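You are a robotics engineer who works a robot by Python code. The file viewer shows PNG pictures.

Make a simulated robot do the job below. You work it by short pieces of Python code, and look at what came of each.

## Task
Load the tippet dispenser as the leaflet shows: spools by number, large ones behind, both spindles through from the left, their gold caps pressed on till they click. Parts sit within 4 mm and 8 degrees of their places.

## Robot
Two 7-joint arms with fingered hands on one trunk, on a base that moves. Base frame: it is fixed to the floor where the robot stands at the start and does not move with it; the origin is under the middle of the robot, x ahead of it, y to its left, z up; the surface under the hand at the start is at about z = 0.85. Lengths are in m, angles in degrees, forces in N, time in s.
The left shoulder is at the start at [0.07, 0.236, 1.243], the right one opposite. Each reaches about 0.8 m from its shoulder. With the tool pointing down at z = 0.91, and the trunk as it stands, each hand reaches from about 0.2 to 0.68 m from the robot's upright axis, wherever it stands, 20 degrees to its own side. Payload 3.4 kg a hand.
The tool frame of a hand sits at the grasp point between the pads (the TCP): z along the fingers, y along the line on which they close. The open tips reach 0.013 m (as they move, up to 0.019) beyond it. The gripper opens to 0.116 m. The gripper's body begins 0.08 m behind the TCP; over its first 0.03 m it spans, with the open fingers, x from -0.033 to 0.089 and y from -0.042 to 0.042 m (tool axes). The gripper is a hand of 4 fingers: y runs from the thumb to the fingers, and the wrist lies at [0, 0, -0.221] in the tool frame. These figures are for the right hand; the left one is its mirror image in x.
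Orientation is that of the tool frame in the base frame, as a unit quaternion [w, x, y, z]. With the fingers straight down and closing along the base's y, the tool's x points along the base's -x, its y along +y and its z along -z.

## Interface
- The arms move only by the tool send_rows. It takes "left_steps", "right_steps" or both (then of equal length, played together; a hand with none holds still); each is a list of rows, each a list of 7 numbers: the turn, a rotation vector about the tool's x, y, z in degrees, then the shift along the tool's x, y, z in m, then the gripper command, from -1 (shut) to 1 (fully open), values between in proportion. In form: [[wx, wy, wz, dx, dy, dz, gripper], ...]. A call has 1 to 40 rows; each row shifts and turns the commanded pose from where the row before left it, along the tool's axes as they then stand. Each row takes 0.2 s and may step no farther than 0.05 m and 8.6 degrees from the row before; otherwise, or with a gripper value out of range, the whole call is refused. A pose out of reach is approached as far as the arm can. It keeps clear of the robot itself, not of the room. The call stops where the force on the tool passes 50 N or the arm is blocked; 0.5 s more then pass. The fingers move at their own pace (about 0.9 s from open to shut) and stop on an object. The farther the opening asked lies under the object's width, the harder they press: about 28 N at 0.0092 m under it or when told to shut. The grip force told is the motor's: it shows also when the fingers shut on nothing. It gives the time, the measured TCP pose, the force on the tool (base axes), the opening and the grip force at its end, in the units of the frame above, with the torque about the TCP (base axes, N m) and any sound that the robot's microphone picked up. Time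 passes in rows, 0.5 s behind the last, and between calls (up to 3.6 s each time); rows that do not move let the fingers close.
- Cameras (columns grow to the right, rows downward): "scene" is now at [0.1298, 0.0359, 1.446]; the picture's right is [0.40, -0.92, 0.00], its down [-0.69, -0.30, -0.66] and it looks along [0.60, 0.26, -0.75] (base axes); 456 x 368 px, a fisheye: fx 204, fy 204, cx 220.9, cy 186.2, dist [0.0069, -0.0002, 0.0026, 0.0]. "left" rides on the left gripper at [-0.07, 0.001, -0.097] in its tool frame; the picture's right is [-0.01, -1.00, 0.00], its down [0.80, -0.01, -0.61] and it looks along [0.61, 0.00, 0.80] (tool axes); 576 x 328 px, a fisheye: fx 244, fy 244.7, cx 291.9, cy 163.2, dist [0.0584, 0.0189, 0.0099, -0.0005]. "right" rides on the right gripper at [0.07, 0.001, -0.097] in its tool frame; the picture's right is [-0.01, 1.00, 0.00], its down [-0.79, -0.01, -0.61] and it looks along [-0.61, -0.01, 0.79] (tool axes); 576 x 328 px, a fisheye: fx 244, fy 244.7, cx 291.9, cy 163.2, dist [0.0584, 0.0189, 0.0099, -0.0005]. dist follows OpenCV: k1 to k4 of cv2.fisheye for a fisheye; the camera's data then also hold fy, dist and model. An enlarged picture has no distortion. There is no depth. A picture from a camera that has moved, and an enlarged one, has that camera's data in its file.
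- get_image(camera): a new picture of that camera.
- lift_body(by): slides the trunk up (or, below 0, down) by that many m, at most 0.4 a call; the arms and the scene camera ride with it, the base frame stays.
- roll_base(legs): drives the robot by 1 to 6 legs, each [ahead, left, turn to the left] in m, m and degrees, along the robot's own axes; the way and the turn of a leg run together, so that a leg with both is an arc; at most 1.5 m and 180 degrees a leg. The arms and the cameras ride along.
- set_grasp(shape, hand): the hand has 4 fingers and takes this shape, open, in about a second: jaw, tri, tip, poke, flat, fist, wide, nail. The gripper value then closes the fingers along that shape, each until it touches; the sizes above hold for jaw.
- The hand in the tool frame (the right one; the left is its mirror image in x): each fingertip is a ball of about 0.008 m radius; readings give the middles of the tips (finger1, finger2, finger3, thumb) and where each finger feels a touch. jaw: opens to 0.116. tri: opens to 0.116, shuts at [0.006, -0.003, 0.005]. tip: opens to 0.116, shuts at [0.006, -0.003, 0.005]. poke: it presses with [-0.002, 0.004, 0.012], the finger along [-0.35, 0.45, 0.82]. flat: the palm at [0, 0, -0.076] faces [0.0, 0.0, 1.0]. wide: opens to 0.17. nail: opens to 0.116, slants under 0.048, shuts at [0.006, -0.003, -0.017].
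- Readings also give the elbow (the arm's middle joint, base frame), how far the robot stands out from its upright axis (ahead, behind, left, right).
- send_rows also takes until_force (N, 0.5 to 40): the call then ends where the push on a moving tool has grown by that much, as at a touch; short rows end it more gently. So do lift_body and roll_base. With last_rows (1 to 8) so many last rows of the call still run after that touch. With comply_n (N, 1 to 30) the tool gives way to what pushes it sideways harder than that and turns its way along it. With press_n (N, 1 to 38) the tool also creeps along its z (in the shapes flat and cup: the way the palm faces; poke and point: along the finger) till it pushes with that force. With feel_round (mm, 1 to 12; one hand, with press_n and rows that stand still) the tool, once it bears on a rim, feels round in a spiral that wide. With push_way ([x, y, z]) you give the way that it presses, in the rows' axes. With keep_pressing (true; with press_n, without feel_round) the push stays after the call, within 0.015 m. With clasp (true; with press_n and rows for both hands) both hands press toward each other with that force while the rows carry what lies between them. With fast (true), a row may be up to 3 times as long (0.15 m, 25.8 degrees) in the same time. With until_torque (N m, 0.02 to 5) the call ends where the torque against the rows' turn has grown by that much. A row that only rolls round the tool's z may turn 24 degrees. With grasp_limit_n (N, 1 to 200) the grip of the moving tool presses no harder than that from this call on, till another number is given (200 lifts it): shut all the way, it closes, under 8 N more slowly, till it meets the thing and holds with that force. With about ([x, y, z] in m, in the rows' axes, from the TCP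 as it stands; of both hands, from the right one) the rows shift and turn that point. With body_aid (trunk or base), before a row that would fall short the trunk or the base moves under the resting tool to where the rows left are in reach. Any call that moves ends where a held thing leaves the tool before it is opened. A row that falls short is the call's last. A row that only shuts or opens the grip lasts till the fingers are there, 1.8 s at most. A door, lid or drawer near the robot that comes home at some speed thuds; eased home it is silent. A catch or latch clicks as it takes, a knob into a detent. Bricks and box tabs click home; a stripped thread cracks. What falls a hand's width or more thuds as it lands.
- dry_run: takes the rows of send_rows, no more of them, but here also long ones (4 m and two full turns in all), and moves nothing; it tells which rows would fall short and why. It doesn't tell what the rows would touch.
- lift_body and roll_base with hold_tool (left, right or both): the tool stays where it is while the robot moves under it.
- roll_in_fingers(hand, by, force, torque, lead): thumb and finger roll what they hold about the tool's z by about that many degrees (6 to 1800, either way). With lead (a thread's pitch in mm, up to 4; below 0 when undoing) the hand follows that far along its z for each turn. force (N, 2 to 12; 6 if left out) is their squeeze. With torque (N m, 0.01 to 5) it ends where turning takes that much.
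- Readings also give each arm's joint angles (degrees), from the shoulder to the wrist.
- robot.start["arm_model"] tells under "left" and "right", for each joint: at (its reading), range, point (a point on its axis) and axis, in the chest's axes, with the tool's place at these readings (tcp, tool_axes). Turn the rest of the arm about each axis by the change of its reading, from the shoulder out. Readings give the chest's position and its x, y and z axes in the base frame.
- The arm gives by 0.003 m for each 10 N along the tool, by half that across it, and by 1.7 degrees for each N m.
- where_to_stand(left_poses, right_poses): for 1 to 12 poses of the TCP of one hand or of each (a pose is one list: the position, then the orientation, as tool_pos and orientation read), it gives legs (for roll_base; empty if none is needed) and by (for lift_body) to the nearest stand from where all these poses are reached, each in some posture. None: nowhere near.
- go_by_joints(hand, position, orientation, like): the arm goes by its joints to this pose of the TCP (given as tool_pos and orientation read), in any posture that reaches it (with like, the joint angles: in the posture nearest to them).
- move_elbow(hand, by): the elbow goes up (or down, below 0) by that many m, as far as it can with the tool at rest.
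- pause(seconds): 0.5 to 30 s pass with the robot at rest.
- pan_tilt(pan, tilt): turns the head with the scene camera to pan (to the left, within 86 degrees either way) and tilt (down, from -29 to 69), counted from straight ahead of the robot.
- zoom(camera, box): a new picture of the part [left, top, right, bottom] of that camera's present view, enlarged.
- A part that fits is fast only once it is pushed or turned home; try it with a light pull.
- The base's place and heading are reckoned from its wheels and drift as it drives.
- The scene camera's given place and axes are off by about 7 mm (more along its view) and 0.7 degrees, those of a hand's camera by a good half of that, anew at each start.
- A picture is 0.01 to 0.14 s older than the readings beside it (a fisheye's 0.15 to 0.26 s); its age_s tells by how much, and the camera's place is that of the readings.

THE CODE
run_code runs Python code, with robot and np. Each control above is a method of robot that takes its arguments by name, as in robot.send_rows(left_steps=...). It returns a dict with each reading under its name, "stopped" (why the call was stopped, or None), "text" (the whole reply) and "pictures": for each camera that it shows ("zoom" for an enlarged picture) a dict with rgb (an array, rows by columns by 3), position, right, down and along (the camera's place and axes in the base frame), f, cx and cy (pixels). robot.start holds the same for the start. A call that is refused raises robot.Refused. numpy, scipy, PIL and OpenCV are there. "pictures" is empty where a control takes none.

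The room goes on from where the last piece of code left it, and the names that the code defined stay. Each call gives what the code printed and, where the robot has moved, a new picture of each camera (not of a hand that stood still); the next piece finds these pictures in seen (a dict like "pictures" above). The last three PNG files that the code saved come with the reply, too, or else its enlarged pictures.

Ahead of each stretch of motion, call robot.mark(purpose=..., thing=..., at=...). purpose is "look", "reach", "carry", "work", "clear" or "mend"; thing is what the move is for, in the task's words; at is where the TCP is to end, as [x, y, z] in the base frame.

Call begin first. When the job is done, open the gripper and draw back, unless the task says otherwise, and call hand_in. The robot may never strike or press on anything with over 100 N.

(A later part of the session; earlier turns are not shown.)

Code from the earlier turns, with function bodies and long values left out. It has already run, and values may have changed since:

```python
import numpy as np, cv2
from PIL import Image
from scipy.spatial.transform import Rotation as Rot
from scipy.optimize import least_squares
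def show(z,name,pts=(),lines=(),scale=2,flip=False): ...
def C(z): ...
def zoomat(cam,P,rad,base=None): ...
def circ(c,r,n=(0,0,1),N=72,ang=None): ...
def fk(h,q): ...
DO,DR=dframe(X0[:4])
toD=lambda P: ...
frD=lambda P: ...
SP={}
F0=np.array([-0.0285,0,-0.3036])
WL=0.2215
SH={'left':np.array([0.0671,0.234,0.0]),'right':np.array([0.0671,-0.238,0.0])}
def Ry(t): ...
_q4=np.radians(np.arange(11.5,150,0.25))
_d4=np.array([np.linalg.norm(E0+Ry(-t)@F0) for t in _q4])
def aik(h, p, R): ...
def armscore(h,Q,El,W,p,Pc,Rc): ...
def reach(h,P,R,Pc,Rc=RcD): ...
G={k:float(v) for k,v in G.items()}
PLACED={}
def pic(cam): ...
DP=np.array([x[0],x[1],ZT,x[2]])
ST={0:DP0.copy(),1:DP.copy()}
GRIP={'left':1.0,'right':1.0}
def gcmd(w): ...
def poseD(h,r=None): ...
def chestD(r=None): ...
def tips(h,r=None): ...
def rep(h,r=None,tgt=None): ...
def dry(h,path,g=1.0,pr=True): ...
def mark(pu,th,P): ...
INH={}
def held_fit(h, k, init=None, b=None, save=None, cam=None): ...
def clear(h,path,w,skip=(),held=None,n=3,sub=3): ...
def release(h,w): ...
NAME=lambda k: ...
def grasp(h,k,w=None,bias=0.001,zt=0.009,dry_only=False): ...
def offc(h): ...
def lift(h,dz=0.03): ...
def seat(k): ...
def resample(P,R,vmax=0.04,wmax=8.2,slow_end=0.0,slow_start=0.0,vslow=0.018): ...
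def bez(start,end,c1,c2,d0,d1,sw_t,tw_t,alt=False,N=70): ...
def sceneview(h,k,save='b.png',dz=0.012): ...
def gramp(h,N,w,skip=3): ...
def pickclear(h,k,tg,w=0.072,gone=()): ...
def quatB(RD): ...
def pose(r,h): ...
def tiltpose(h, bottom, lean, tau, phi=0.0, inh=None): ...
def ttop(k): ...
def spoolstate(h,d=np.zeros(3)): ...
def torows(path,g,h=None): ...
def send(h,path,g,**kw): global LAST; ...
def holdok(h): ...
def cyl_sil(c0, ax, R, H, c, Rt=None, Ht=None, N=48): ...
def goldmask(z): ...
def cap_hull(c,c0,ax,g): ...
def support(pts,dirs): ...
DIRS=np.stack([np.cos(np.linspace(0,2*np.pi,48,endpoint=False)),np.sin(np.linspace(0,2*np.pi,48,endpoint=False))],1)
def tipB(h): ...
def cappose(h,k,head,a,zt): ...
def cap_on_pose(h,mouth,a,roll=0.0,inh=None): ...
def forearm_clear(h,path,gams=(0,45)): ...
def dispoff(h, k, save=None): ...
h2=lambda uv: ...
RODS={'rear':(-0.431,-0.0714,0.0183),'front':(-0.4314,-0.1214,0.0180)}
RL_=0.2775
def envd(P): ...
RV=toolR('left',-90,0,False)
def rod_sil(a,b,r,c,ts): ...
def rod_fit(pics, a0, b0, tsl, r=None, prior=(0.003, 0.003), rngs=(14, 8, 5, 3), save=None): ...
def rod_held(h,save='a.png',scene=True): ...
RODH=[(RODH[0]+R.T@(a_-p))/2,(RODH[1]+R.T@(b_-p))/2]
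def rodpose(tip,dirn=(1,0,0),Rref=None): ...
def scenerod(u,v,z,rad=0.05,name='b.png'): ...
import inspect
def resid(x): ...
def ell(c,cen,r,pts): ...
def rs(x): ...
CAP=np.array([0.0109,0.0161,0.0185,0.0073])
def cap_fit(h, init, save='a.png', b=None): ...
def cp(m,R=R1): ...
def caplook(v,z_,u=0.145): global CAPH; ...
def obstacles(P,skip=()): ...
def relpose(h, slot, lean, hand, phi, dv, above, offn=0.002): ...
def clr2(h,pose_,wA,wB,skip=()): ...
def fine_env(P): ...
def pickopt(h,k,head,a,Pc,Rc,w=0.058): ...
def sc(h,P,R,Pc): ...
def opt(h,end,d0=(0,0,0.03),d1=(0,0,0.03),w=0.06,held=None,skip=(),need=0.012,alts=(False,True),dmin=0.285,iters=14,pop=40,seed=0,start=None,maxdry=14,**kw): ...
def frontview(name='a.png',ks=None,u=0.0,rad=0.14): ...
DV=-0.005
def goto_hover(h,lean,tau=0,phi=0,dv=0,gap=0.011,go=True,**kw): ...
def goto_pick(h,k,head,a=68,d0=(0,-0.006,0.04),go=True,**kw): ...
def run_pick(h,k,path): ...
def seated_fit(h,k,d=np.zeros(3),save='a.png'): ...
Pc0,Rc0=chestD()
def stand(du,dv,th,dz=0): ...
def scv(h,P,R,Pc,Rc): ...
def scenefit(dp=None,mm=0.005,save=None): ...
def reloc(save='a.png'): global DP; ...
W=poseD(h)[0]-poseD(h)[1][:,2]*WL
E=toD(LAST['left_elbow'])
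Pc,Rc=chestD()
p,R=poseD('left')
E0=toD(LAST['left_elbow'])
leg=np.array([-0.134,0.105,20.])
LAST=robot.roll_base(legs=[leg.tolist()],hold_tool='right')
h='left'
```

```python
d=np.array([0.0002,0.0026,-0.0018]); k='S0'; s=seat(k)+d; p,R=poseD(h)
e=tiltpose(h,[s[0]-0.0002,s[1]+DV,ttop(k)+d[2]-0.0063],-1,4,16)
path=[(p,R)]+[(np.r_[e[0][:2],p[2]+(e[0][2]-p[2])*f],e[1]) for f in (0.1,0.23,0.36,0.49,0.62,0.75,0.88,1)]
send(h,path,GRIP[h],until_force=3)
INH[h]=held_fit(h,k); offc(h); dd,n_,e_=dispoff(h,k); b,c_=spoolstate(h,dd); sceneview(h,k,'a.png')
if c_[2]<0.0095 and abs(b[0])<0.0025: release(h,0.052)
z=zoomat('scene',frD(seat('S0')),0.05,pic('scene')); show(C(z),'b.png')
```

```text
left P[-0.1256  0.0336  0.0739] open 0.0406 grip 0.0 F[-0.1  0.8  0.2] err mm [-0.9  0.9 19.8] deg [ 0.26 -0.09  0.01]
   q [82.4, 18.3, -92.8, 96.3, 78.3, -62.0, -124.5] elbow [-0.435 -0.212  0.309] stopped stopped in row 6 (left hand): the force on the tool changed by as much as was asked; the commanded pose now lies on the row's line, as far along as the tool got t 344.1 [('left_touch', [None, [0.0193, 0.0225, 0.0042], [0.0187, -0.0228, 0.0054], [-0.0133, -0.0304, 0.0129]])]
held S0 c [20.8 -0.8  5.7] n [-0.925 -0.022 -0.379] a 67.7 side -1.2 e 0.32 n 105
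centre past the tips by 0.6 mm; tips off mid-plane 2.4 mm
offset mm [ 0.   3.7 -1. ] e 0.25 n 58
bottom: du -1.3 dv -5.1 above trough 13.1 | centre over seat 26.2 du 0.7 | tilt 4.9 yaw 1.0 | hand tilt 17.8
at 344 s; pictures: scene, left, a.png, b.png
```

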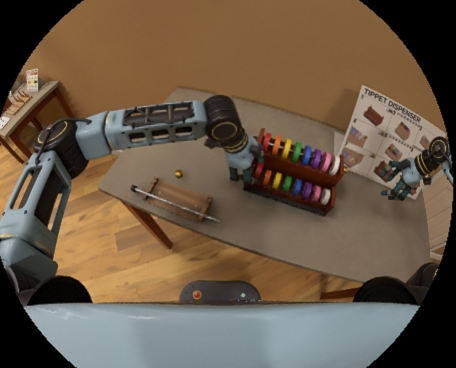

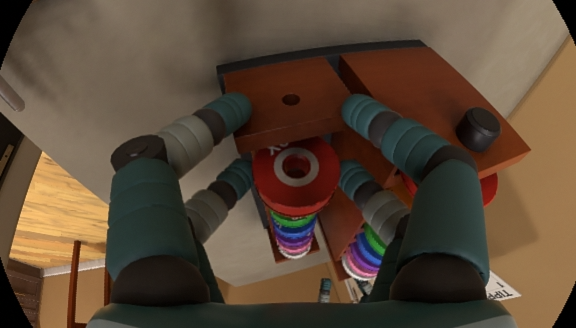

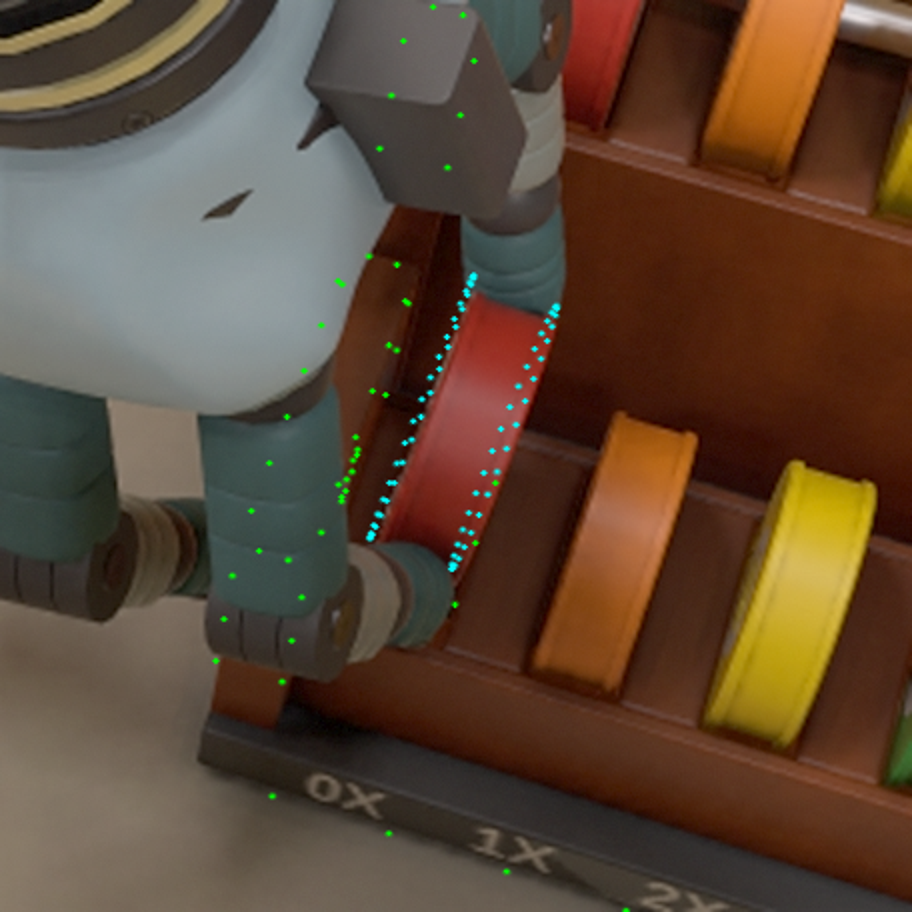

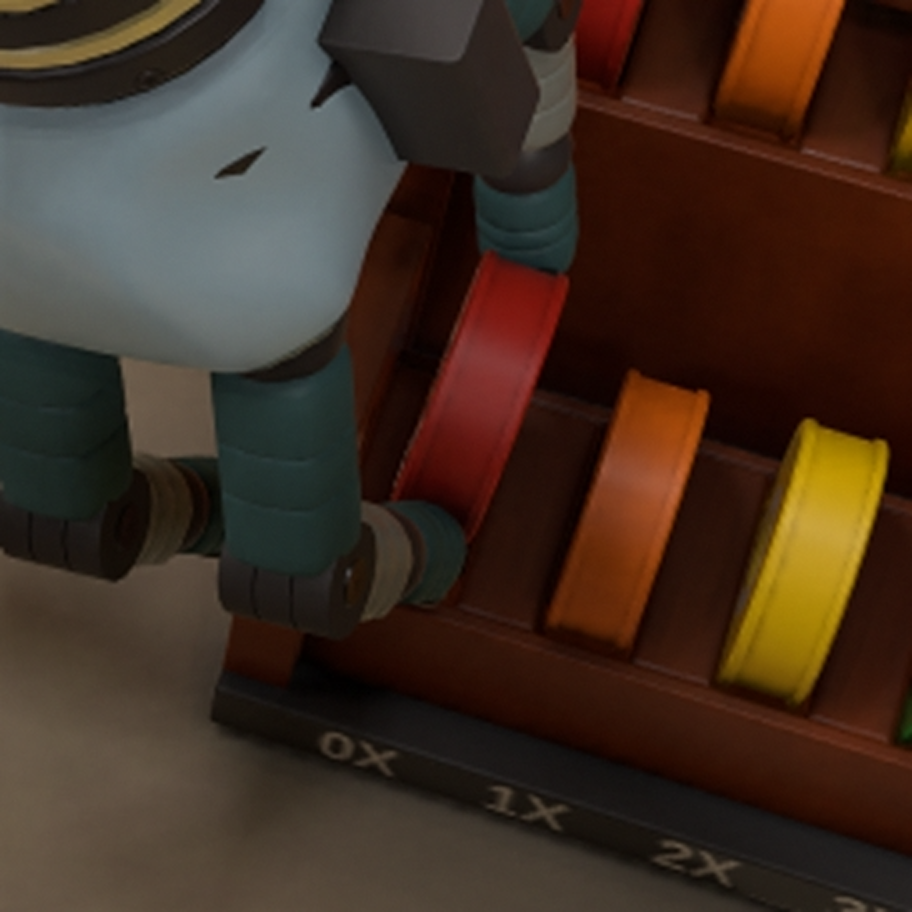

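```python
p,R=poseD(h); cen=p+R@INH[h][0]; Rz=Rot.from_rotvec([0,0,np.radians(3.5)]).as_matrix(); R1=Rz@R; p1=cen-R1@INH[h][0]
path=[(p,R),(p1+[-0.0003,0,0.0005],R1)]+[(p1+[-0.0003+0.0003*f,0,-0.0192*f],R1) for f in (0.2,0.4,0.6,0.8,1)]
send(h,path,GRIP[h],until_force=3.5)
INH[h]=held_fit(h,k); offc(h); dd,n_,e_=dispoff(h,k); b,c_=spoolstate(h,dd); sceneview(h,k,'a.png')
```

```text
left P[-0.1261  0.0304  0.0551] open 0.0400 grip 0.0 F[-2.5 -0.1  1.6] err mm [-0.6 -1.8  0.4] deg [-0.21  0.06  0.03]
   q [80.6, 18.0, -94.4, 96.6, 74.2, -60.8, -119.0] elbow [-0.431 -0.216  0.3  ] stopped None t 345.9 [('left_touch', [[-0.0126, 0.0296, 0.0112], [0.0188, 0.0228, 0.0039], [0.0186, -0.0218, 0.0058], None])]
held S0 c [21.1 -0.6  6.3] n [-0.93   0.016 -0.367] a 68.5 side 0.9 e 0.26 n 47
centre past the tips by 0.5 mm; tips off mid-plane 2.4 mm
offset mm [-1.1  2.4 -0. ] e 0.21 n 72
bottom: du 0.2 dv -5.9 above trough -7.3 | centre over seat 5.9 du 1.7 | tilt 3.7 yaw -4.4 | hand tilt 16.7
at 346 s; pictures: scene, left, a.png
```

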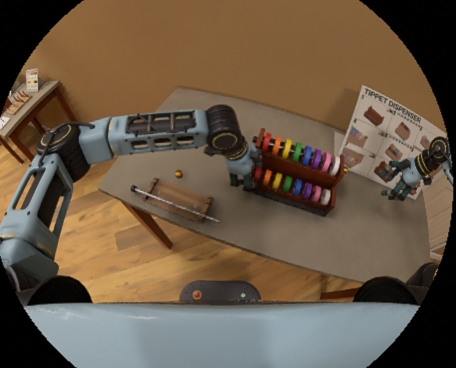

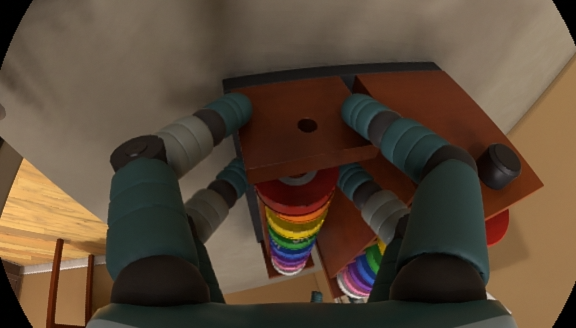

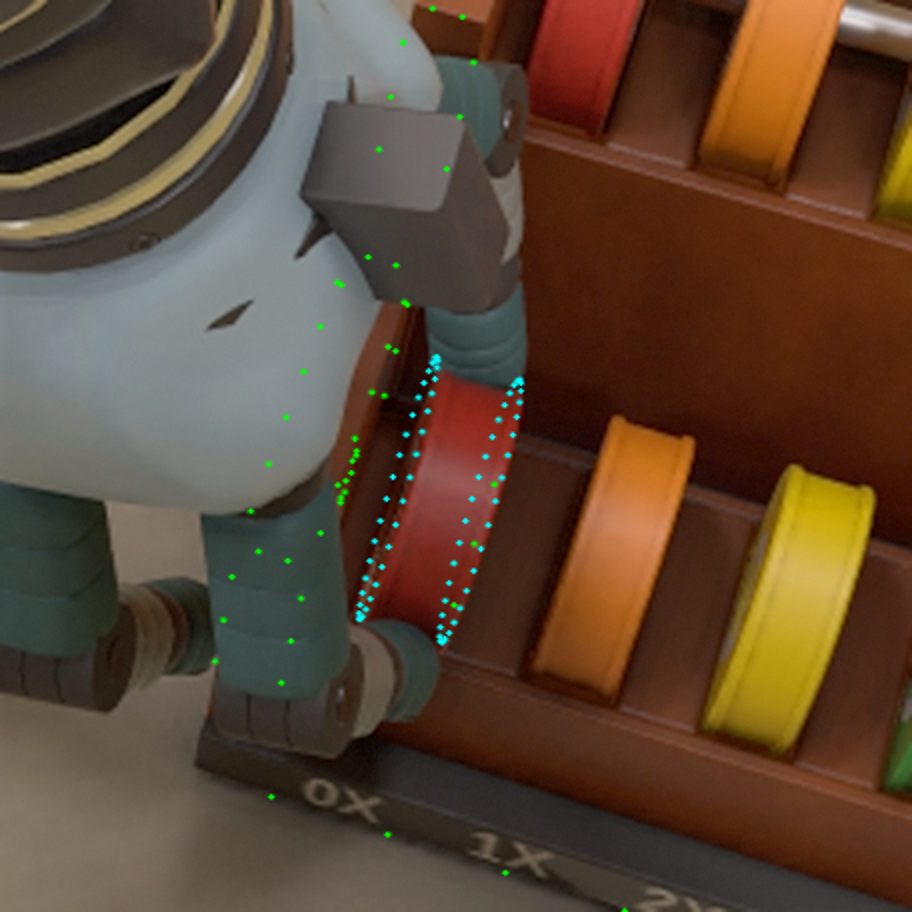

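```python
release(h,0.052)
end=(np.array([-0.455,-0.15,0.085]),RV)
path=opt(h,end,d0=(-0.002,-0.003,0.045),d1=(0.003,0,0.003),w=0.052,vmax=0.045,wmax=8.3,slow_start=0.02,alts=(False,))
if path:
    print([p.round(3).tolist() for p,R in path])
    mark('reach','front spindle',end[0]); send(h,path,GRIP[h])
    z=zoomat('scene',frD([0,G['vf'],G['zf']]),0.14,pic('scene')); z['rgb']=np.clip((z['rgb']/255.)**0.75*255,0,255).astype(np.uint8)
    show(C(z),'a.png',[q for k_ in range(8) for q in circ(frD(seat('S%d'%k_)+[-0.007,0,0]),0.0226,DR@[1,0,0],8)[0]])
    z=zoomat('scene',frD(seat('S0')+[0.02,0,0]),0.05,pic('scene')); show(C(z),'b.png',[q for k_ in range(3) for q in circ(frD(seat('S%d'%k_)+[-0.007,0,0]),0.0226,DR@[1,0,0],12)[0]])
```

```text
left P[-0.1243  0.0306  0.0545] open 0.0510 grip 0.0 F[ 0.4 -0.6  0.2] err mm [ 1.8  0.2 -0.6] deg [ 0.06 -0.05  0.16]
   q [80.6, 17.9, -94.4, 96.6, 74.2, -60.7, -118.9] elbow [-0.432 -0.214  0.297] stopped None t 347.2 []
path ok: 12 rows, 0.42 m (direct 0.38), alt False, 0 dry fails, forearm 0.123 [(1.5, 'disp', 'row 1', 'pt 10'), (3.7, 'S0', 'row 1', 'pt 20'), (14.3, 'L0', 'row 1', 'pt 24')]
[[-0.124, 0.031, 0.055], [-0.125, 0.03, 0.065], [-0.126, 0.028, 0.087], [-0.151, 0.015, 0.101], [-0.187, -0.004, 0.1], [-0.223, -0.023, 0.098], [-0.259, -0.043, 0.096], [-0.294, -0.064, 0.092], [-0.329, -0.085, 0.089], [-0.364, -0.106, 0.088], [-0.4, -0.126, 0.088], [-0.437, -0.144, 0.089], [-0.455, -0.15, 0.085]]
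left P[-0.4557 -0.1478  0.0842] open 0.0517 grip 0.0 F[ 0.7 -0.4  0.1] err mm [-0.7  2.2 -0.8] deg [ 0.13 -0.29  0.  ]
   q [89.2, 74.2, -95.5, 120.4, 86.8, -84.3, -154.0] elbow [-0.561 -0.437  0.34 ] stopped None t 350.3 []
at 350 s; pictures: scene, left, a.png, b.png
```

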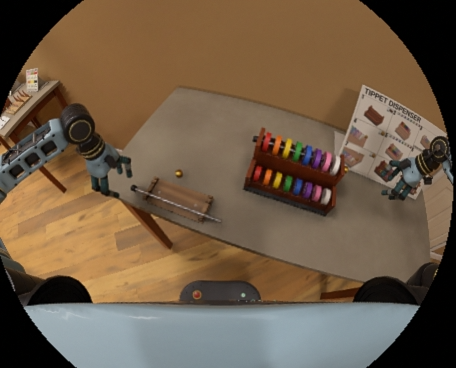

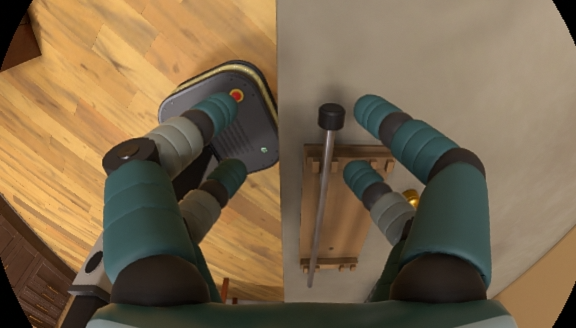

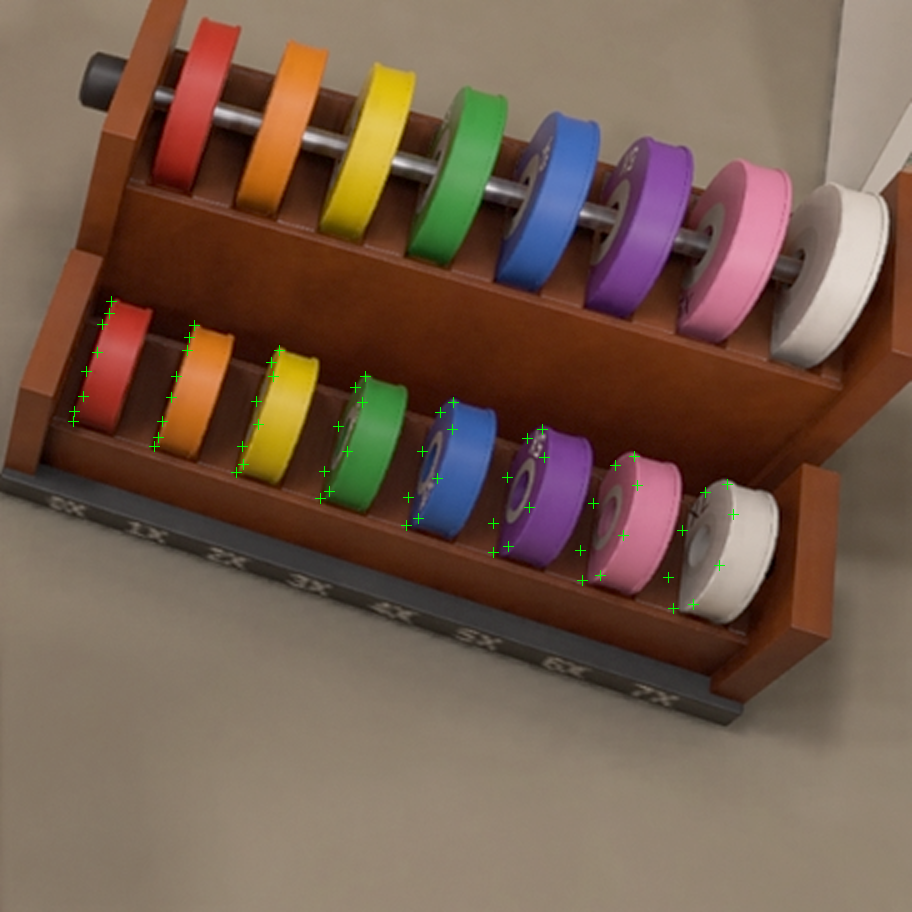

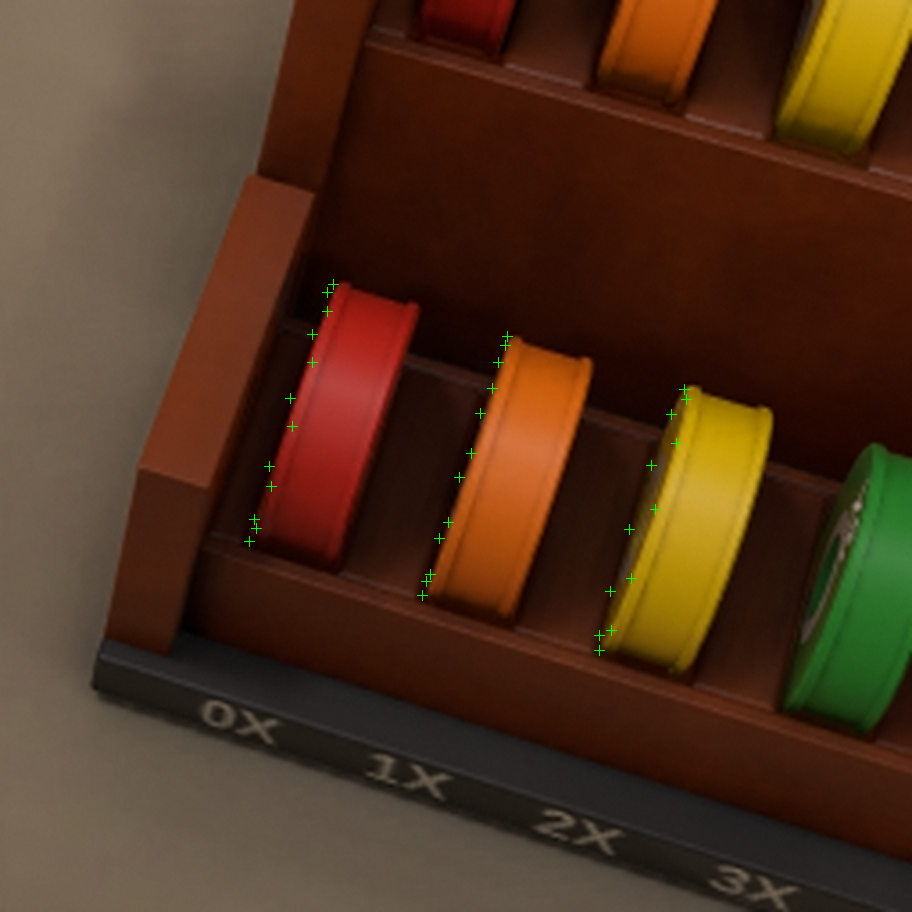

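```python
z=zoomat('scene',frD(np.r_[SP['capL'][:2],0.009]),0.03,pic('scene')); c=C(z); S_=support(goldmask(z),DIRS)
o=least_squares(lambda x:support(cap_hull(c,frD([x[0],x[1],0]),[0,0,1.],CAP),DIRS)-S_,SP['capL'][:2],x_scale=0.001,loss='soft_l1'); print(o.x,SP['capL'],np.abs(o.fun).mean())
im=z['rgb'].copy()
for q in cap_hull(c,frD([o.x[0],o.x[1],0]),[0,0,1.],CAP): cv2.circle(im,tuple(int(round(t)) for t in q),1,(0,255,0),-1)
Image.fromarray(im).save('a.png')
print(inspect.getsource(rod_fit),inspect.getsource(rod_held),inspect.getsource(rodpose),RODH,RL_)
Pc,Rc=chestD()
for head in (60,75,90,105):
    for a in (25,30):
        tg=cappose('right','capL',head,a,0.0108); b=reach('right',*tg,Pc,Rc); print(head,a,None if b is None else (round(b[0],2),np.degrees(b[1]).round(0)),pickclear('right','capL',tg,0.036))
```

```text
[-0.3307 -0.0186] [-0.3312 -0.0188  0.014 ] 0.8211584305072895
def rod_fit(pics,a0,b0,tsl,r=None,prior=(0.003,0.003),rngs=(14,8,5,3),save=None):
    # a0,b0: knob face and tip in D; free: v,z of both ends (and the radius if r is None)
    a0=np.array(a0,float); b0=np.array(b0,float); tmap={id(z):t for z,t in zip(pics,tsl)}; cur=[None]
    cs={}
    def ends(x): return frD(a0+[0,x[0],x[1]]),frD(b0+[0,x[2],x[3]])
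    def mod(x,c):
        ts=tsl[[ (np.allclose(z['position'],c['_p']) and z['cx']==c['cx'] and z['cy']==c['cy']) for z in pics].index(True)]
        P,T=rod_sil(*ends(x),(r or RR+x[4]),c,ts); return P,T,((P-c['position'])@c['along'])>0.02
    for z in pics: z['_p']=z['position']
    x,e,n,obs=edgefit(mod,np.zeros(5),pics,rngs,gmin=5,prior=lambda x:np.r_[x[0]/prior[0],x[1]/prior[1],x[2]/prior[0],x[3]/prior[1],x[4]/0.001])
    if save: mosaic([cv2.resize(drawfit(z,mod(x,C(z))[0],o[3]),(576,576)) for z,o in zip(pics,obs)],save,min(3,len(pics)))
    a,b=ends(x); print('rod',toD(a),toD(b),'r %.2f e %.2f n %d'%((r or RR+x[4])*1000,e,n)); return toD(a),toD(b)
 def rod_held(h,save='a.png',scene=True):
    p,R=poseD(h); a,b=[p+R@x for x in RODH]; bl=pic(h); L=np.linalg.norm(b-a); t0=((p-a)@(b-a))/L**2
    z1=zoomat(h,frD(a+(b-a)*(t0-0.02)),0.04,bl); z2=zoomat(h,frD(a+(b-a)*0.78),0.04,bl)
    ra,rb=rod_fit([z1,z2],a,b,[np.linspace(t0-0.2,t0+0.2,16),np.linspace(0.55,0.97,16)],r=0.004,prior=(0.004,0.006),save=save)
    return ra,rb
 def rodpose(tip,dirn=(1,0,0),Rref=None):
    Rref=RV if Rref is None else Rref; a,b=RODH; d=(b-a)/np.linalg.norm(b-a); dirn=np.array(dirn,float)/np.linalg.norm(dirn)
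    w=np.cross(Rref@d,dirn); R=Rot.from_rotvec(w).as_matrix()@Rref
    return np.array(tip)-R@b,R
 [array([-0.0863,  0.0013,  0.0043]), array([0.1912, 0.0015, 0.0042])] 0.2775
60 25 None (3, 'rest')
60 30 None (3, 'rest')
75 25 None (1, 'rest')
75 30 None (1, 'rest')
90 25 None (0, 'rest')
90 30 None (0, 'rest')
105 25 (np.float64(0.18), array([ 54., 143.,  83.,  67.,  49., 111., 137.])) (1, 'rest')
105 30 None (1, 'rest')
at 350 s; pictures: a.png
```

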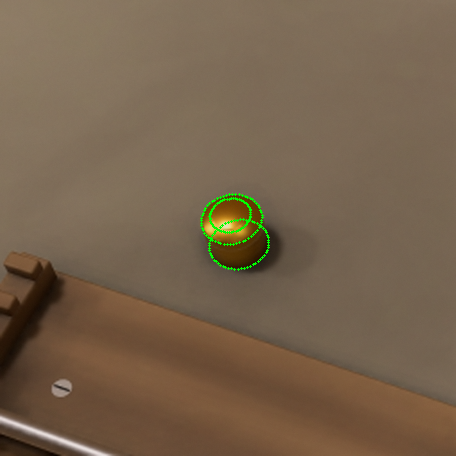

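```python
print(Pc,Rc)
tg=cappose('right','capL',90,25,0.0108); p=Rc.T@(tg[0]-Pc); Q,El,W=aik('right',p,Rc.T@tg[1]); c,mg=armscore('right',Q,El,W,p,Pc,Rc)
m=mg>0; print(m.sum()); 
for q,c_,m_ in list(zip(np.degrees(Q[m]).round(0),c[m],mg[m]))[::3]: print(q,round(c_,3),round(m_))
print(scv('right',*tg,*stand(-0.076,-0.082,20)),Pc0)
print(robot.where_to_stand(right_poses=[list(map(float,np.r_[frD(tg[0]),quatB(tg[1])]))])['text'])
```

```text
[-0.0409 -0.424   0.3411] [[-0.3474 -0.9377 -0.0002]
 [ 0.9377 -0.3474  0.0019]
 [-0.0018  0.0005  1.    ]]
34
[  91.  144. -141.   72.  122.  -65.  112.] -0.055 3
[  84.  132.  -81.   72.  113. -110.  146.] -0.055 5
[  87.  134.  -95.   72.  113. -100.  139.] -0.055 13
[  90.  136. -109.   72.  114.  -90.  132.] -0.055 11
[  91.  139. -121.   72.  116.  -81.  125.] -0.055 8
[  91.  142. -133.   72.  119.  -71.  118.] -0.055 5
[  91.  145. -144.   72.  -56.   62.  -71.] -0.055 2
[ 85. 132. -86.  72. -67. 107. -37.] -0.055 8
[  88.  135. -100.   72.  -67.   97.  -43.] -0.055 12
[  90.  137. -113.   72.  -66.   87.  -50.] -0.055 10
[  91.  140. -125.   72.  -63.   77.  -57.] -0.055 7
[  91.  143. -137.   72.  -59.   68.  -65.] -0.055 4
-1 [ 0.0336 -0.3424  0.3447]
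legs: [[0.075, 0.0, 0.0]]
by: 0.0
at 350 s; pictures: scene
```

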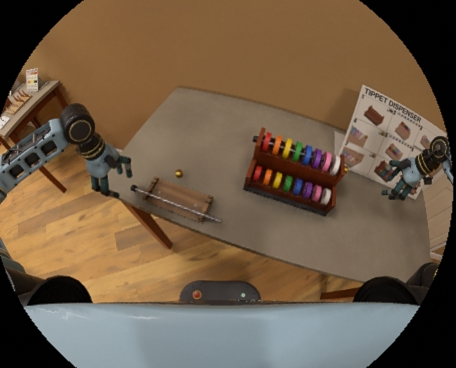

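```python
print(tg,p,W); print(SP['capL'],fk('right',Q[m][0]))
```

```text
(array([-0.3466, -0.0188,  0.0229]), array([[ 0.9063, -0.    , -0.4226],
       [-0.    , -1.    ,  0.    ],
       [-0.4226,  0.    , -0.9063]])) [ 0.4867  0.1457 -0.3173] [ 0.4538  0.058  -0.1166]
[-0.3312 -0.0188  0.014 ] (array([-0.0986, -0.5388, -0.445 ]), array([[-0.313 , -0.9378,  0.1505],
       [-0.8494,  0.3473,  0.3974],
       [-0.4249, -0.0035, -0.9052]]), array([[ 0.0671, -0.1712,  0.    ],
       [ 0.0671, -0.2381, -0.0001],
       [ 0.0006, -0.2861, -0.0019],
       [-0.1435, -0.4127, -0.0279],
       [-0.1571, -0.4891, -0.0931],
       [-0.1319, -0.6268, -0.2447],
       [-0.1236, -0.605 , -0.2944]]), array([[ 0.    , -1.    , -0.0016],
       [ 0.0256,  0.0016, -0.9997],
       [-0.8108, -0.585 , -0.0216],
       [ 0.4361, -0.6284,  0.6441],
       [ 0.1224, -0.6677, -0.7343],
       [-0.9864, -0.0001, -0.1642],
       [ 0.1505,  0.3974, -0.9052]]))
at 350 s; pictures: none, as the robot has not moved
```

```python
pts0=fk('right',np.zeros(7))[2]; print(pts0-SH['right'],F0)
E0=pts0[3]-SH['right']; E0[1]=0; print(E0,np.abs(np.array([np.linalg.norm(E0+Ry(-q)@F0) for q in _q4])-_d4).max())
for head in (45,60,75,90,105):
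    for a in (25,35):
        tg=cappose('right','capL',head,a,0.0108); b=reach('right',*tg,Pc,Rc); print(head,a,None if b is None else (round(b[0],2),np.degrees(b[1]).round(0),round(b[2],3)),pickclear('right','capL',tg,0.034),
            robot.where_to_stand(right_poses=[list(map(float,np.r_[frD(tg[0]),quatB(tg[1])]))])['legs'])
```

```text
[[ 0.      0.0668  0.    ]
 [ 0.     -0.0001 -0.0001]
 [ 0.0002  0.0001 -0.0822]
 [ 0.0292  0.0004 -0.2735]
 [ 0.0008  0.0005 -0.3708]
 [ 0.0013  0.0009 -0.5771]
 [ 0.0014  0.001  -0.6321]] [-0.0285  0.     -0.3036]
[ 0.0292  0.     -0.2735] 0.00021618760995006925
45 25 (np.float64(0.98), array([ 72.,  -3., -91.,  75.,  51., -71., -32.]), np.float64(0.051)) (7, 'rest') [[0.075, 0.0, 0.0]]
45 35 (np.float64(1.0), array([  87.,   -3., -111.,   84.,   51.,  -58.,  -10.]), np.float64(0.043)) (7, 'rest') []
60 25 (np.float64(1.0), array([  86.,   -2., -107.,   76.,   71.,  -55.,  -42.]), np.float64(0.052)) (4, 'rest') [[0.0, 0.075, 0.0]]
60 35 (np.float64(1.0), array([  96.,   -2., -121.,   86.,   61.,  -40.,  -19.]), np.float64(0.044)) (4, 'rest') []
75 25 (np.float64(1.0), array([  91.,   -2., -113.,   75.,   85.,  -45.,  -62.]), np.float64(0.054)) (2, 'rest') [[0.0, 0.075, 0.0]]
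75 35 (np.float64(1.0), array([ 100.,   -1., -125.,   85.,   74.,  -27.,  -41.]), np.float64(0.046)) (2, 'rest') []
90 25 (np.float64(1.0), array([  91.,   -2., -114.,   72.,   98.,  -43.,  -87.]), np.float64(0.057)) (1, 'rest') [[0.075, 0.0, 0.0]]
90 35 (np.float64(1.0), array([ 100.,   -0., -127.,   81.,  103.,  -21.,  -83.]), np.float64(0.05)) (1, 'rest') []
105 25 (np.float64(1.0), array([  91.,   -3., -114.,   67.,  111.,  -45., -113.]), np.float64(0.06)) (2, 'rest') [[0.075, 0.0, 0.0]]
105 35 (np.float64(1.0), array([  96.,    1., -124.,   74.,  129.,  -28., -124.]), np.float64(0.056)) (2, 'rest') [[0.075, 0.0, 0.0]]
at 350 s; pictures: scene
```

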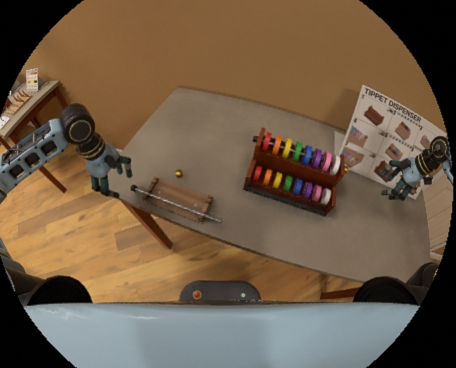

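```python
h='right'; SP['capL'][:2]=[-0.3308,-0.0187]
def chain_ok(h,path,nxt):
    # coarse rows of both paths in one dry run
    P=[path[0]]+path[2:-1:2]+[path[-1]]+nxt[2:-1:2]+[nxt[-1]]
    return robot.dry_run(**{h+'_steps':torows(P,1.0)})['text'].split('\n')[0][:260]
cands={}
for head in (60,75):
    tg=cappose(h,'capL',head,35,0.04); print('head',head)
    pth=opt(h,tg,d0=(0,0,0.002),d1=(0,0,0.012),w=0.04,vmax=0.045,wmax=8.3,slow_end=0.025,alts=(False,),iters=10,maxdry=8)
    cands[head]=pth
    if pth:
        for roll in (0,20):
            e=cap_on_pose(h,[G['L']+0.045,G['vf'],G['zf']],35,roll)
            for alt in (False,True):
                P,R=bez(tg,e,(0.04,np.array([0,-0.03,0.07])),(0.03,np.array([0.03,-0.05,0.08])),np.array([0,0,0.01]),np.array([0.01,0,0]),(0,1),(0,1),alt)
                nx=resample(P,R,vmax=0.045); print('  roll',roll,'alt',alt,len(nx)-1,chain_ok(h,pth,nx))
```

```text
head 60
path ok: 18 rows, 0.72 m (direct 0.67), alt False, 0 dry fails, forearm 0.067 [(16.5, 'capL', 'row 18', 'pt 30'), (24.7, 'disp', 'row 12', 'pt 20'), (27.1, 'L7', 'row 6', 'pt 20')]
  roll 0 alt False 22 right hand would fall short: row 18, 19, 20 (row 18: joint 6, 7 at its end (1 is at the shoulder); short by 0.033 m and 10.0 degrees; another posture of the arm reaches the last pose; with body_aid the robot looks for a place from which the rows are in reach)
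  roll 0 alt True 27 right hand would fall short: row 23 (row 23: joint 2, 7 at its end (1 is at the shoulder); short by 0.01 m and 2.0 degrees; another posture of the arm reaches the last pose; with body_aid the robot looks for a place from which the rows are in reach)
  roll 20 alt False 20 right hand would fall short: row 14, 15 (row 14: joint 4, 7 at its end (1 is at the shoulder); short by 0.009 m and 3.0 degrees; another posture of the arm reaches the last pose; with body_aid the robot looks for a place from which the rows are in reach)
  roll 20 alt True 28 right hand would fall short: row 16, 17, 18 (row 16: joint 4 at its end (1 is at the shoulder); short by 0.007 m and 3.0 degrees; another posture of the arm reaches the last pose; with body_aid the robot looks for a place from which the rows are in reach)
head 75
path ok: 18 rows, 0.71 m (direct 0.67), alt False, 0 dry fails, forearm 0.068 [(16.5, 'capL', 'row 18', 'pt 20'), (27.9, 'rest', 'row 18', 'pt 30'), (28.0, 'L7', 'row 6', 'pt 20')]
  roll 0 alt False 23 every row is in reach
  roll 0 alt True 25 right hand would fall short: row 22 (row 22: joint 2, 7 at its end (1 is at the shoulder); short by 0.006 m and 1.0 degrees; another posture of the arm reaches the last pose; with body_aid the robot looks for a place from which the rows are in reach)
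  roll 20 alt False 21 every row is in reach
  roll 20 alt True 27 right hand would fall short: row 22, 23 (row 22: joint 2, 7 at its end (1 is at the shoulder); short by 0.044 m and 11.0 degrees; another posture of the arm reaches the last pose; with body_aid the robot looks for a place from which the rows are in reach)
at 350 s; pictures: scene
```

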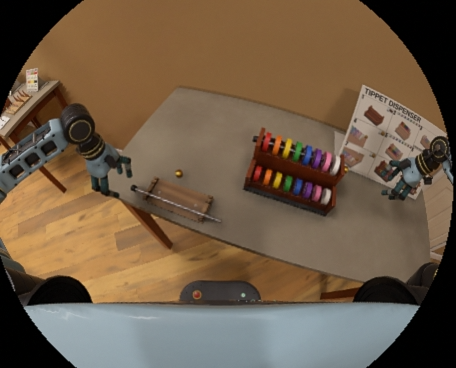

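```python
path=cands[75]; fin=cappose(h,'capL',75,35,0.0105)
print([p.round(3).tolist() for p,R in path])
if dry(h,path+[fin]):
    mark('reach','gold cap for the front spindle',fin[0]); send(h,path,gramp(h,len(path)-1,0.035))
    p,R=poseD(h); init=(R.T@(np.r_[SP['capL'][:2],0]-p),R.T@[0,0,1.]); cc,n=cap_fit(h,init); print('world',p+R@cc,R@n,tips(h)[[0,3]].mean(0))
    b=pic('right'); z=zoomat('right',frD(np.r_[SP['capL'][:2],0.009]),0.025,b); c=C(z); S_=support(goldmask(z),DIRS)
    o=least_squares(lambda x:support(cap_hull(c,frD([x[0],x[1],0]),[0,0,1.],CAP),DIRS)-S_,SP['capL'][:2],x_scale=0.001,loss='soft_l1'); print(o.x,np.abs(o.fun).mean())
```

```text
[[0.312, 0.122, 0.102], [0.291, 0.115, 0.118], [0.251, 0.102, 0.134], [0.211, 0.09, 0.146], [0.17, 0.077, 0.155], [0.128, 0.065, 0.161], [0.085, 0.054, 0.165], [0.043, 0.043, 0.166], [-0.0, 0.032, 0.164], [-0.043, 0.023, 0.159], [-0.086, 0.014, 0.153], [-0.128, 0.006, 0.144], [-0.171, -0.001, 0.134], [-0.213, -0.007, 0.122], [-0.255, -0.011, 0.109], [-0.296, -0.014, 0.095], [-0.332, -0.015, 0.079], [-0.343, -0.015, 0.063], [-0.343, -0.015, 0.055]]
dry right 19 rows: every row is in reach
right P[-0.3454 -0.0136  0.0523] open 0.0345 grip 0.1 F[0.  0.2 0.2] err mm [-2.1  1.8 -2.3] deg [ 0.17 -0.24 -0.12]
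   q [65.4, 9.2, -81.8, 88.4, -129.0, 60.9, 115.8] elbow [ 0.083 -0.039  0.234] stopped None t 355.2 []
cap mouth [42.5  1.6 32.7] n [-0.573 -0.003 -0.819] a 35.0 side -0.1 e 0.55 n 96/114
world [-0.3301 -0.0192  0.0012] [-0.0031 -0.0006  1.    ] [-0.3329 -0.0169  0.0377]
[-0.3282 -0.0187] 9.20159413604739
at 355 s; pictures: scene, right, a.png
```

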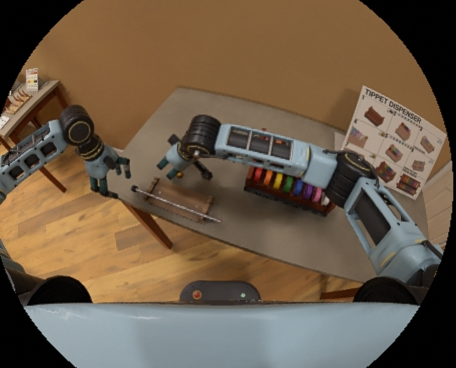

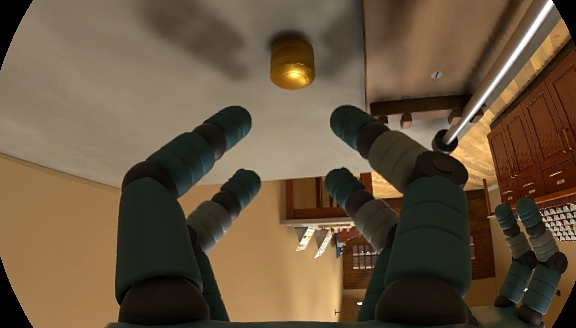

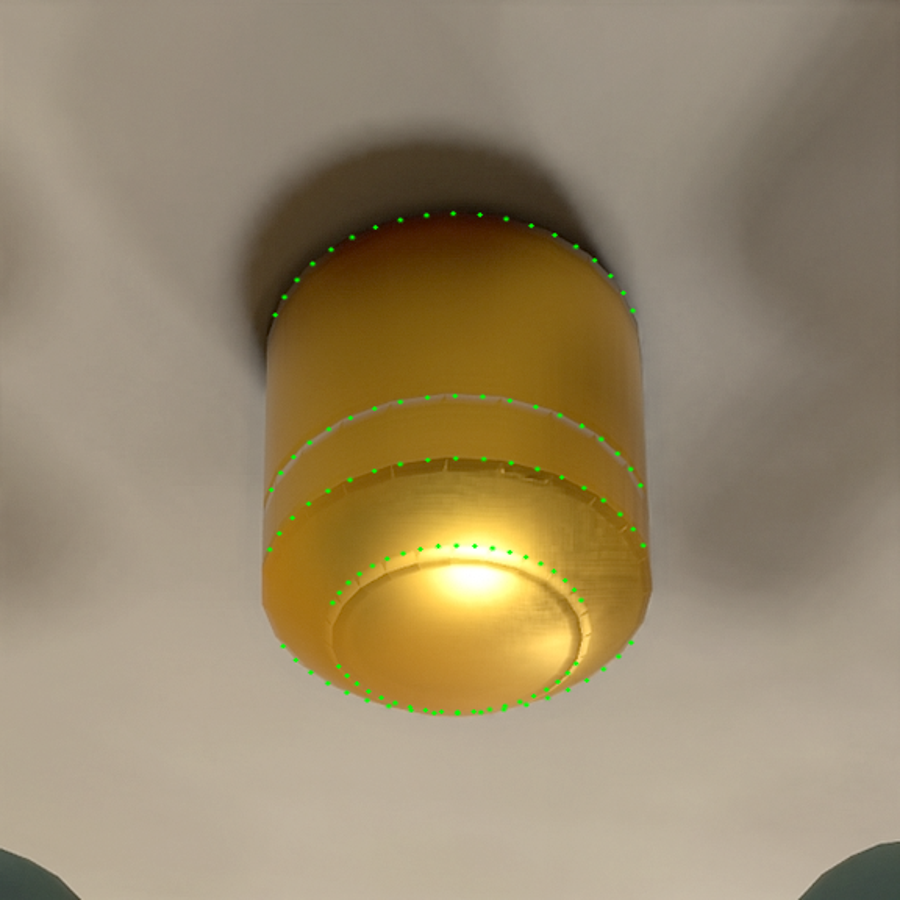

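```python
p,R=poseD(h); capw=p+R@cc; Bc=p+R@(tipB(h)+[0,-0.0005,-0.0003]); dp=capw+[0,0,0.0102]-Bc; print(dp)
path=[(p,R),(p+dp*[0.8,0.8,0.35],R),(p+dp*[1,1,0.75],R),(p+dp,R),(p+dp,R),(p+dp,R),(p+dp,R)]
send(h,path,[GRIP[h],gcmd(0.031),gcmd(0.031),gcmd(0.028),-1.0,-1.0])
p,R=poseD(h); CAPH=cap_fit(h,(R.T@(capw-p),R.T@[0,0,1.])); print('world',p+R@CAPH[0],R@CAPH[1],np.array(LAST['right_fingertips'])[[0,3]].mean(0))
```

```text
[ 0.0024 -0.0027 -0.0267]
right P[-0.342  -0.016   0.0247] open 0.0143 grip 24.0 F[-0.3 -0.5 -0.3] err mm [ 1.   0.3 -1. ] deg [-0.1   0.11 -0.12]
   q [62.8, 9.3, -83.4, 87.1, -131.5, 58.3, 115.9] elbow [ 0.086 -0.043  0.221] stopped None t 357.7 [('right_touch', [[0.0177, 0.0103, 0.0046], None, None, [0.0184, -0.0114, 0.0061]])]
cap mouth [24.7  1.  11.9] n [-0.558  0.02  -0.829] a 34.0 side 1.2 e 0.44 n 89/117
world [-0.3293 -0.0204  0.0008] [ 0.01   -0.0256  0.9996] [0.0187 0.0002 0.0037]
at 358 s; pictures: scene, right, a.png
```

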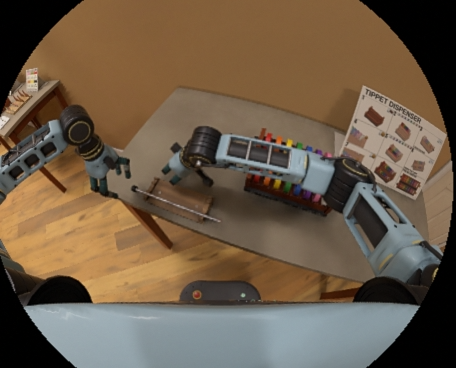

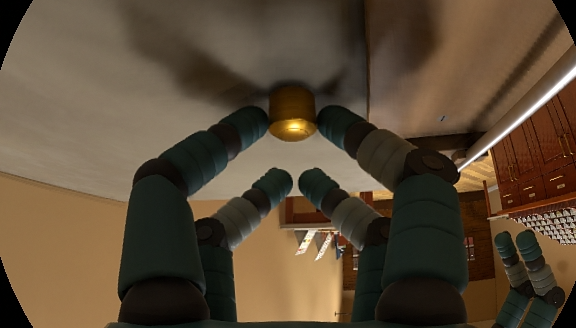

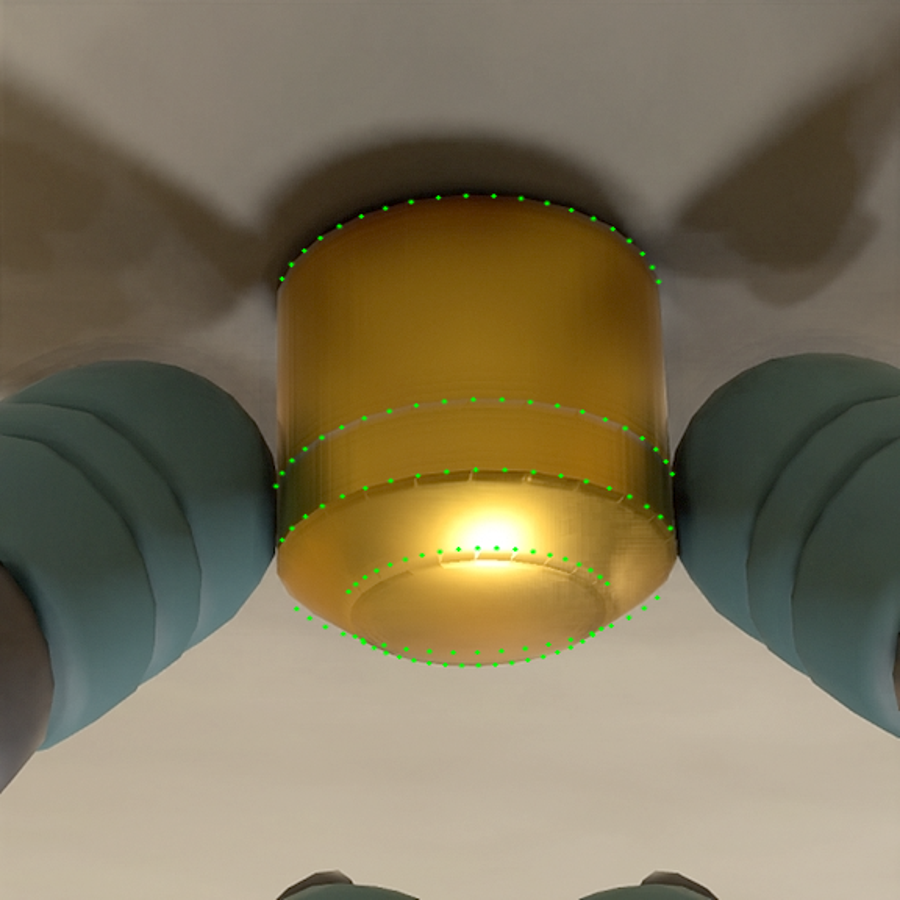

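```python
PLACED['capL']=1
e=cap_on_pose(h,[G['L']+0.0275,G['vf'],G['zf']],35,0,CAPH); e2=cap_on_pose(h,[G['L']+0.001,G['vf'],G['zf']],35,0,CAPH)
print(clear(h,[e2],0.022))
path=opt(h,e,d0=(0,0,0.03),d1=(0.015,0,0.004),w=0.03,vmax=0.045,wmax=8.3,slow_end=0.025,slow_start=0.02,alts=(False,),need=0.018)
if path:
    print([p.round(3).tolist() for p,R in path]); dry(h,path+[e2])
```

```text
[(2.5, 'disp', 'row 1', 'pt 20'), (9.9, 'table', 'row 1', 'pt 0'), (22.3, 'S7', 'row 1', 'pt 20')]
path ok: 25 rows, 0.69 m (direct 0.53), alt False, 0 dry fails, forearm 0.073 [(4.9, 'rest', 'row 1', 'pt 30'), (6.6, 'table', 'row 1', 'pt 30'), (28.9, 'disp', 'row 25', 'pt 20')]
[[-0.342, -0.016, 0.025], [-0.342, -0.016, 0.036], [-0.341, -0.015, 0.063], [-0.308, -0.007, 0.088], [-0.275, -0.003, 0.101], [-0.245, -0.0, 0.11], [-0.217, 0.001, 0.119], [-0.191, 0.002, 0.126], [-0.165, 0.003, 0.133], [-0.14, 0.004, 0.139], [-0.115, 0.004, 0.145], [-0.09, 0.005, 0.15], [-0.065, 0.005, 0.154], [-0.04, 0.005, 0.157], [-0.015, 0.006, 0.16], [0.01, 0.006, 0.161], [0.036, 0.007, 0.161], [0.062, 0.008, 0.159], [0.089, 0.009, 0.155], [0.117, 0.011, 0.147], [0.145, 0.014, 0.135], [0.173, 0.018, 0.117], [0.198, 0.025, 0.087], [0.206, 0.032, 0.051], [0.191, 0.034, 0.038], [0.183, 0.034, 0.036]]
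dry right 26 rows: every row is in reach
at 358 s; pictures: scene
```

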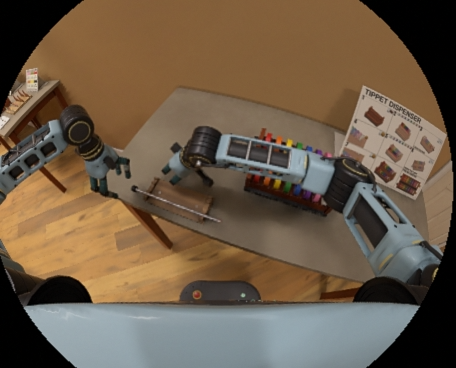

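```python
mark('carry','gold cap for the front spindle',e2[0]); send(h,path,-1.0)
CAPH=cap_fit('right',CAPH); p,R=poseD(h); print('mouth',p+R@CAPH[0],R@CAPH[1])
# locate the front spindle from the left camera and the scene camera, without moving
a0=np.array(RODS['front']); b0=a0+[RL_,0,0]; bl=pic('left'); bs=pic('scene')
z1=zoomat('left',frD(a0+[0.03,0,0]),0.035,bl); z2=zoomat('left',frD(a0+[0.15,0,0]),0.06,bl); z3=zoomat('scene',frD(a0+[0.14,0,0]),0.15,bs)
ra,rb=rod_fit([z1,z2,z3],a0,b0,[np.linspace(0.02,0.22,12),np.linspace(0.25,0.75,14),np.linspace(0.03,0.96,24)],r=0.004,save='b.png')
```

```text
right P[0.1708 0.0217 0.1212] open 0.0011 grip 0.0 F[-0.  -1.  -0.1] err mm [-11.9 -12.1  85.2] deg [14.45 -0.27  9.75]
   q [34.1, 113.8, -69.2, 112.1, -10.1, 54.7, 137.7] elbow [ 0.417 -0.224  0.425] stopped stopped in row 23 (right hand): the held thing left the tool; the commanded pose is now the measured one t 362.7 []
cap mouth [22.7  1.  13. ] n [-0.432  0.08  -0.899] a 25.7 side 4.6 e 0.85 n 27/117
mouth [0.1476 0.0162 0.1321] [0.9662 0.1844 0.1802]
rod [-0.4314 -0.1218  0.0189] [-0.1539 -0.1201  0.0053] r 4.00 e 0.46 n 85
at 363 s; pictures: scene, right, a.png, b.png
```

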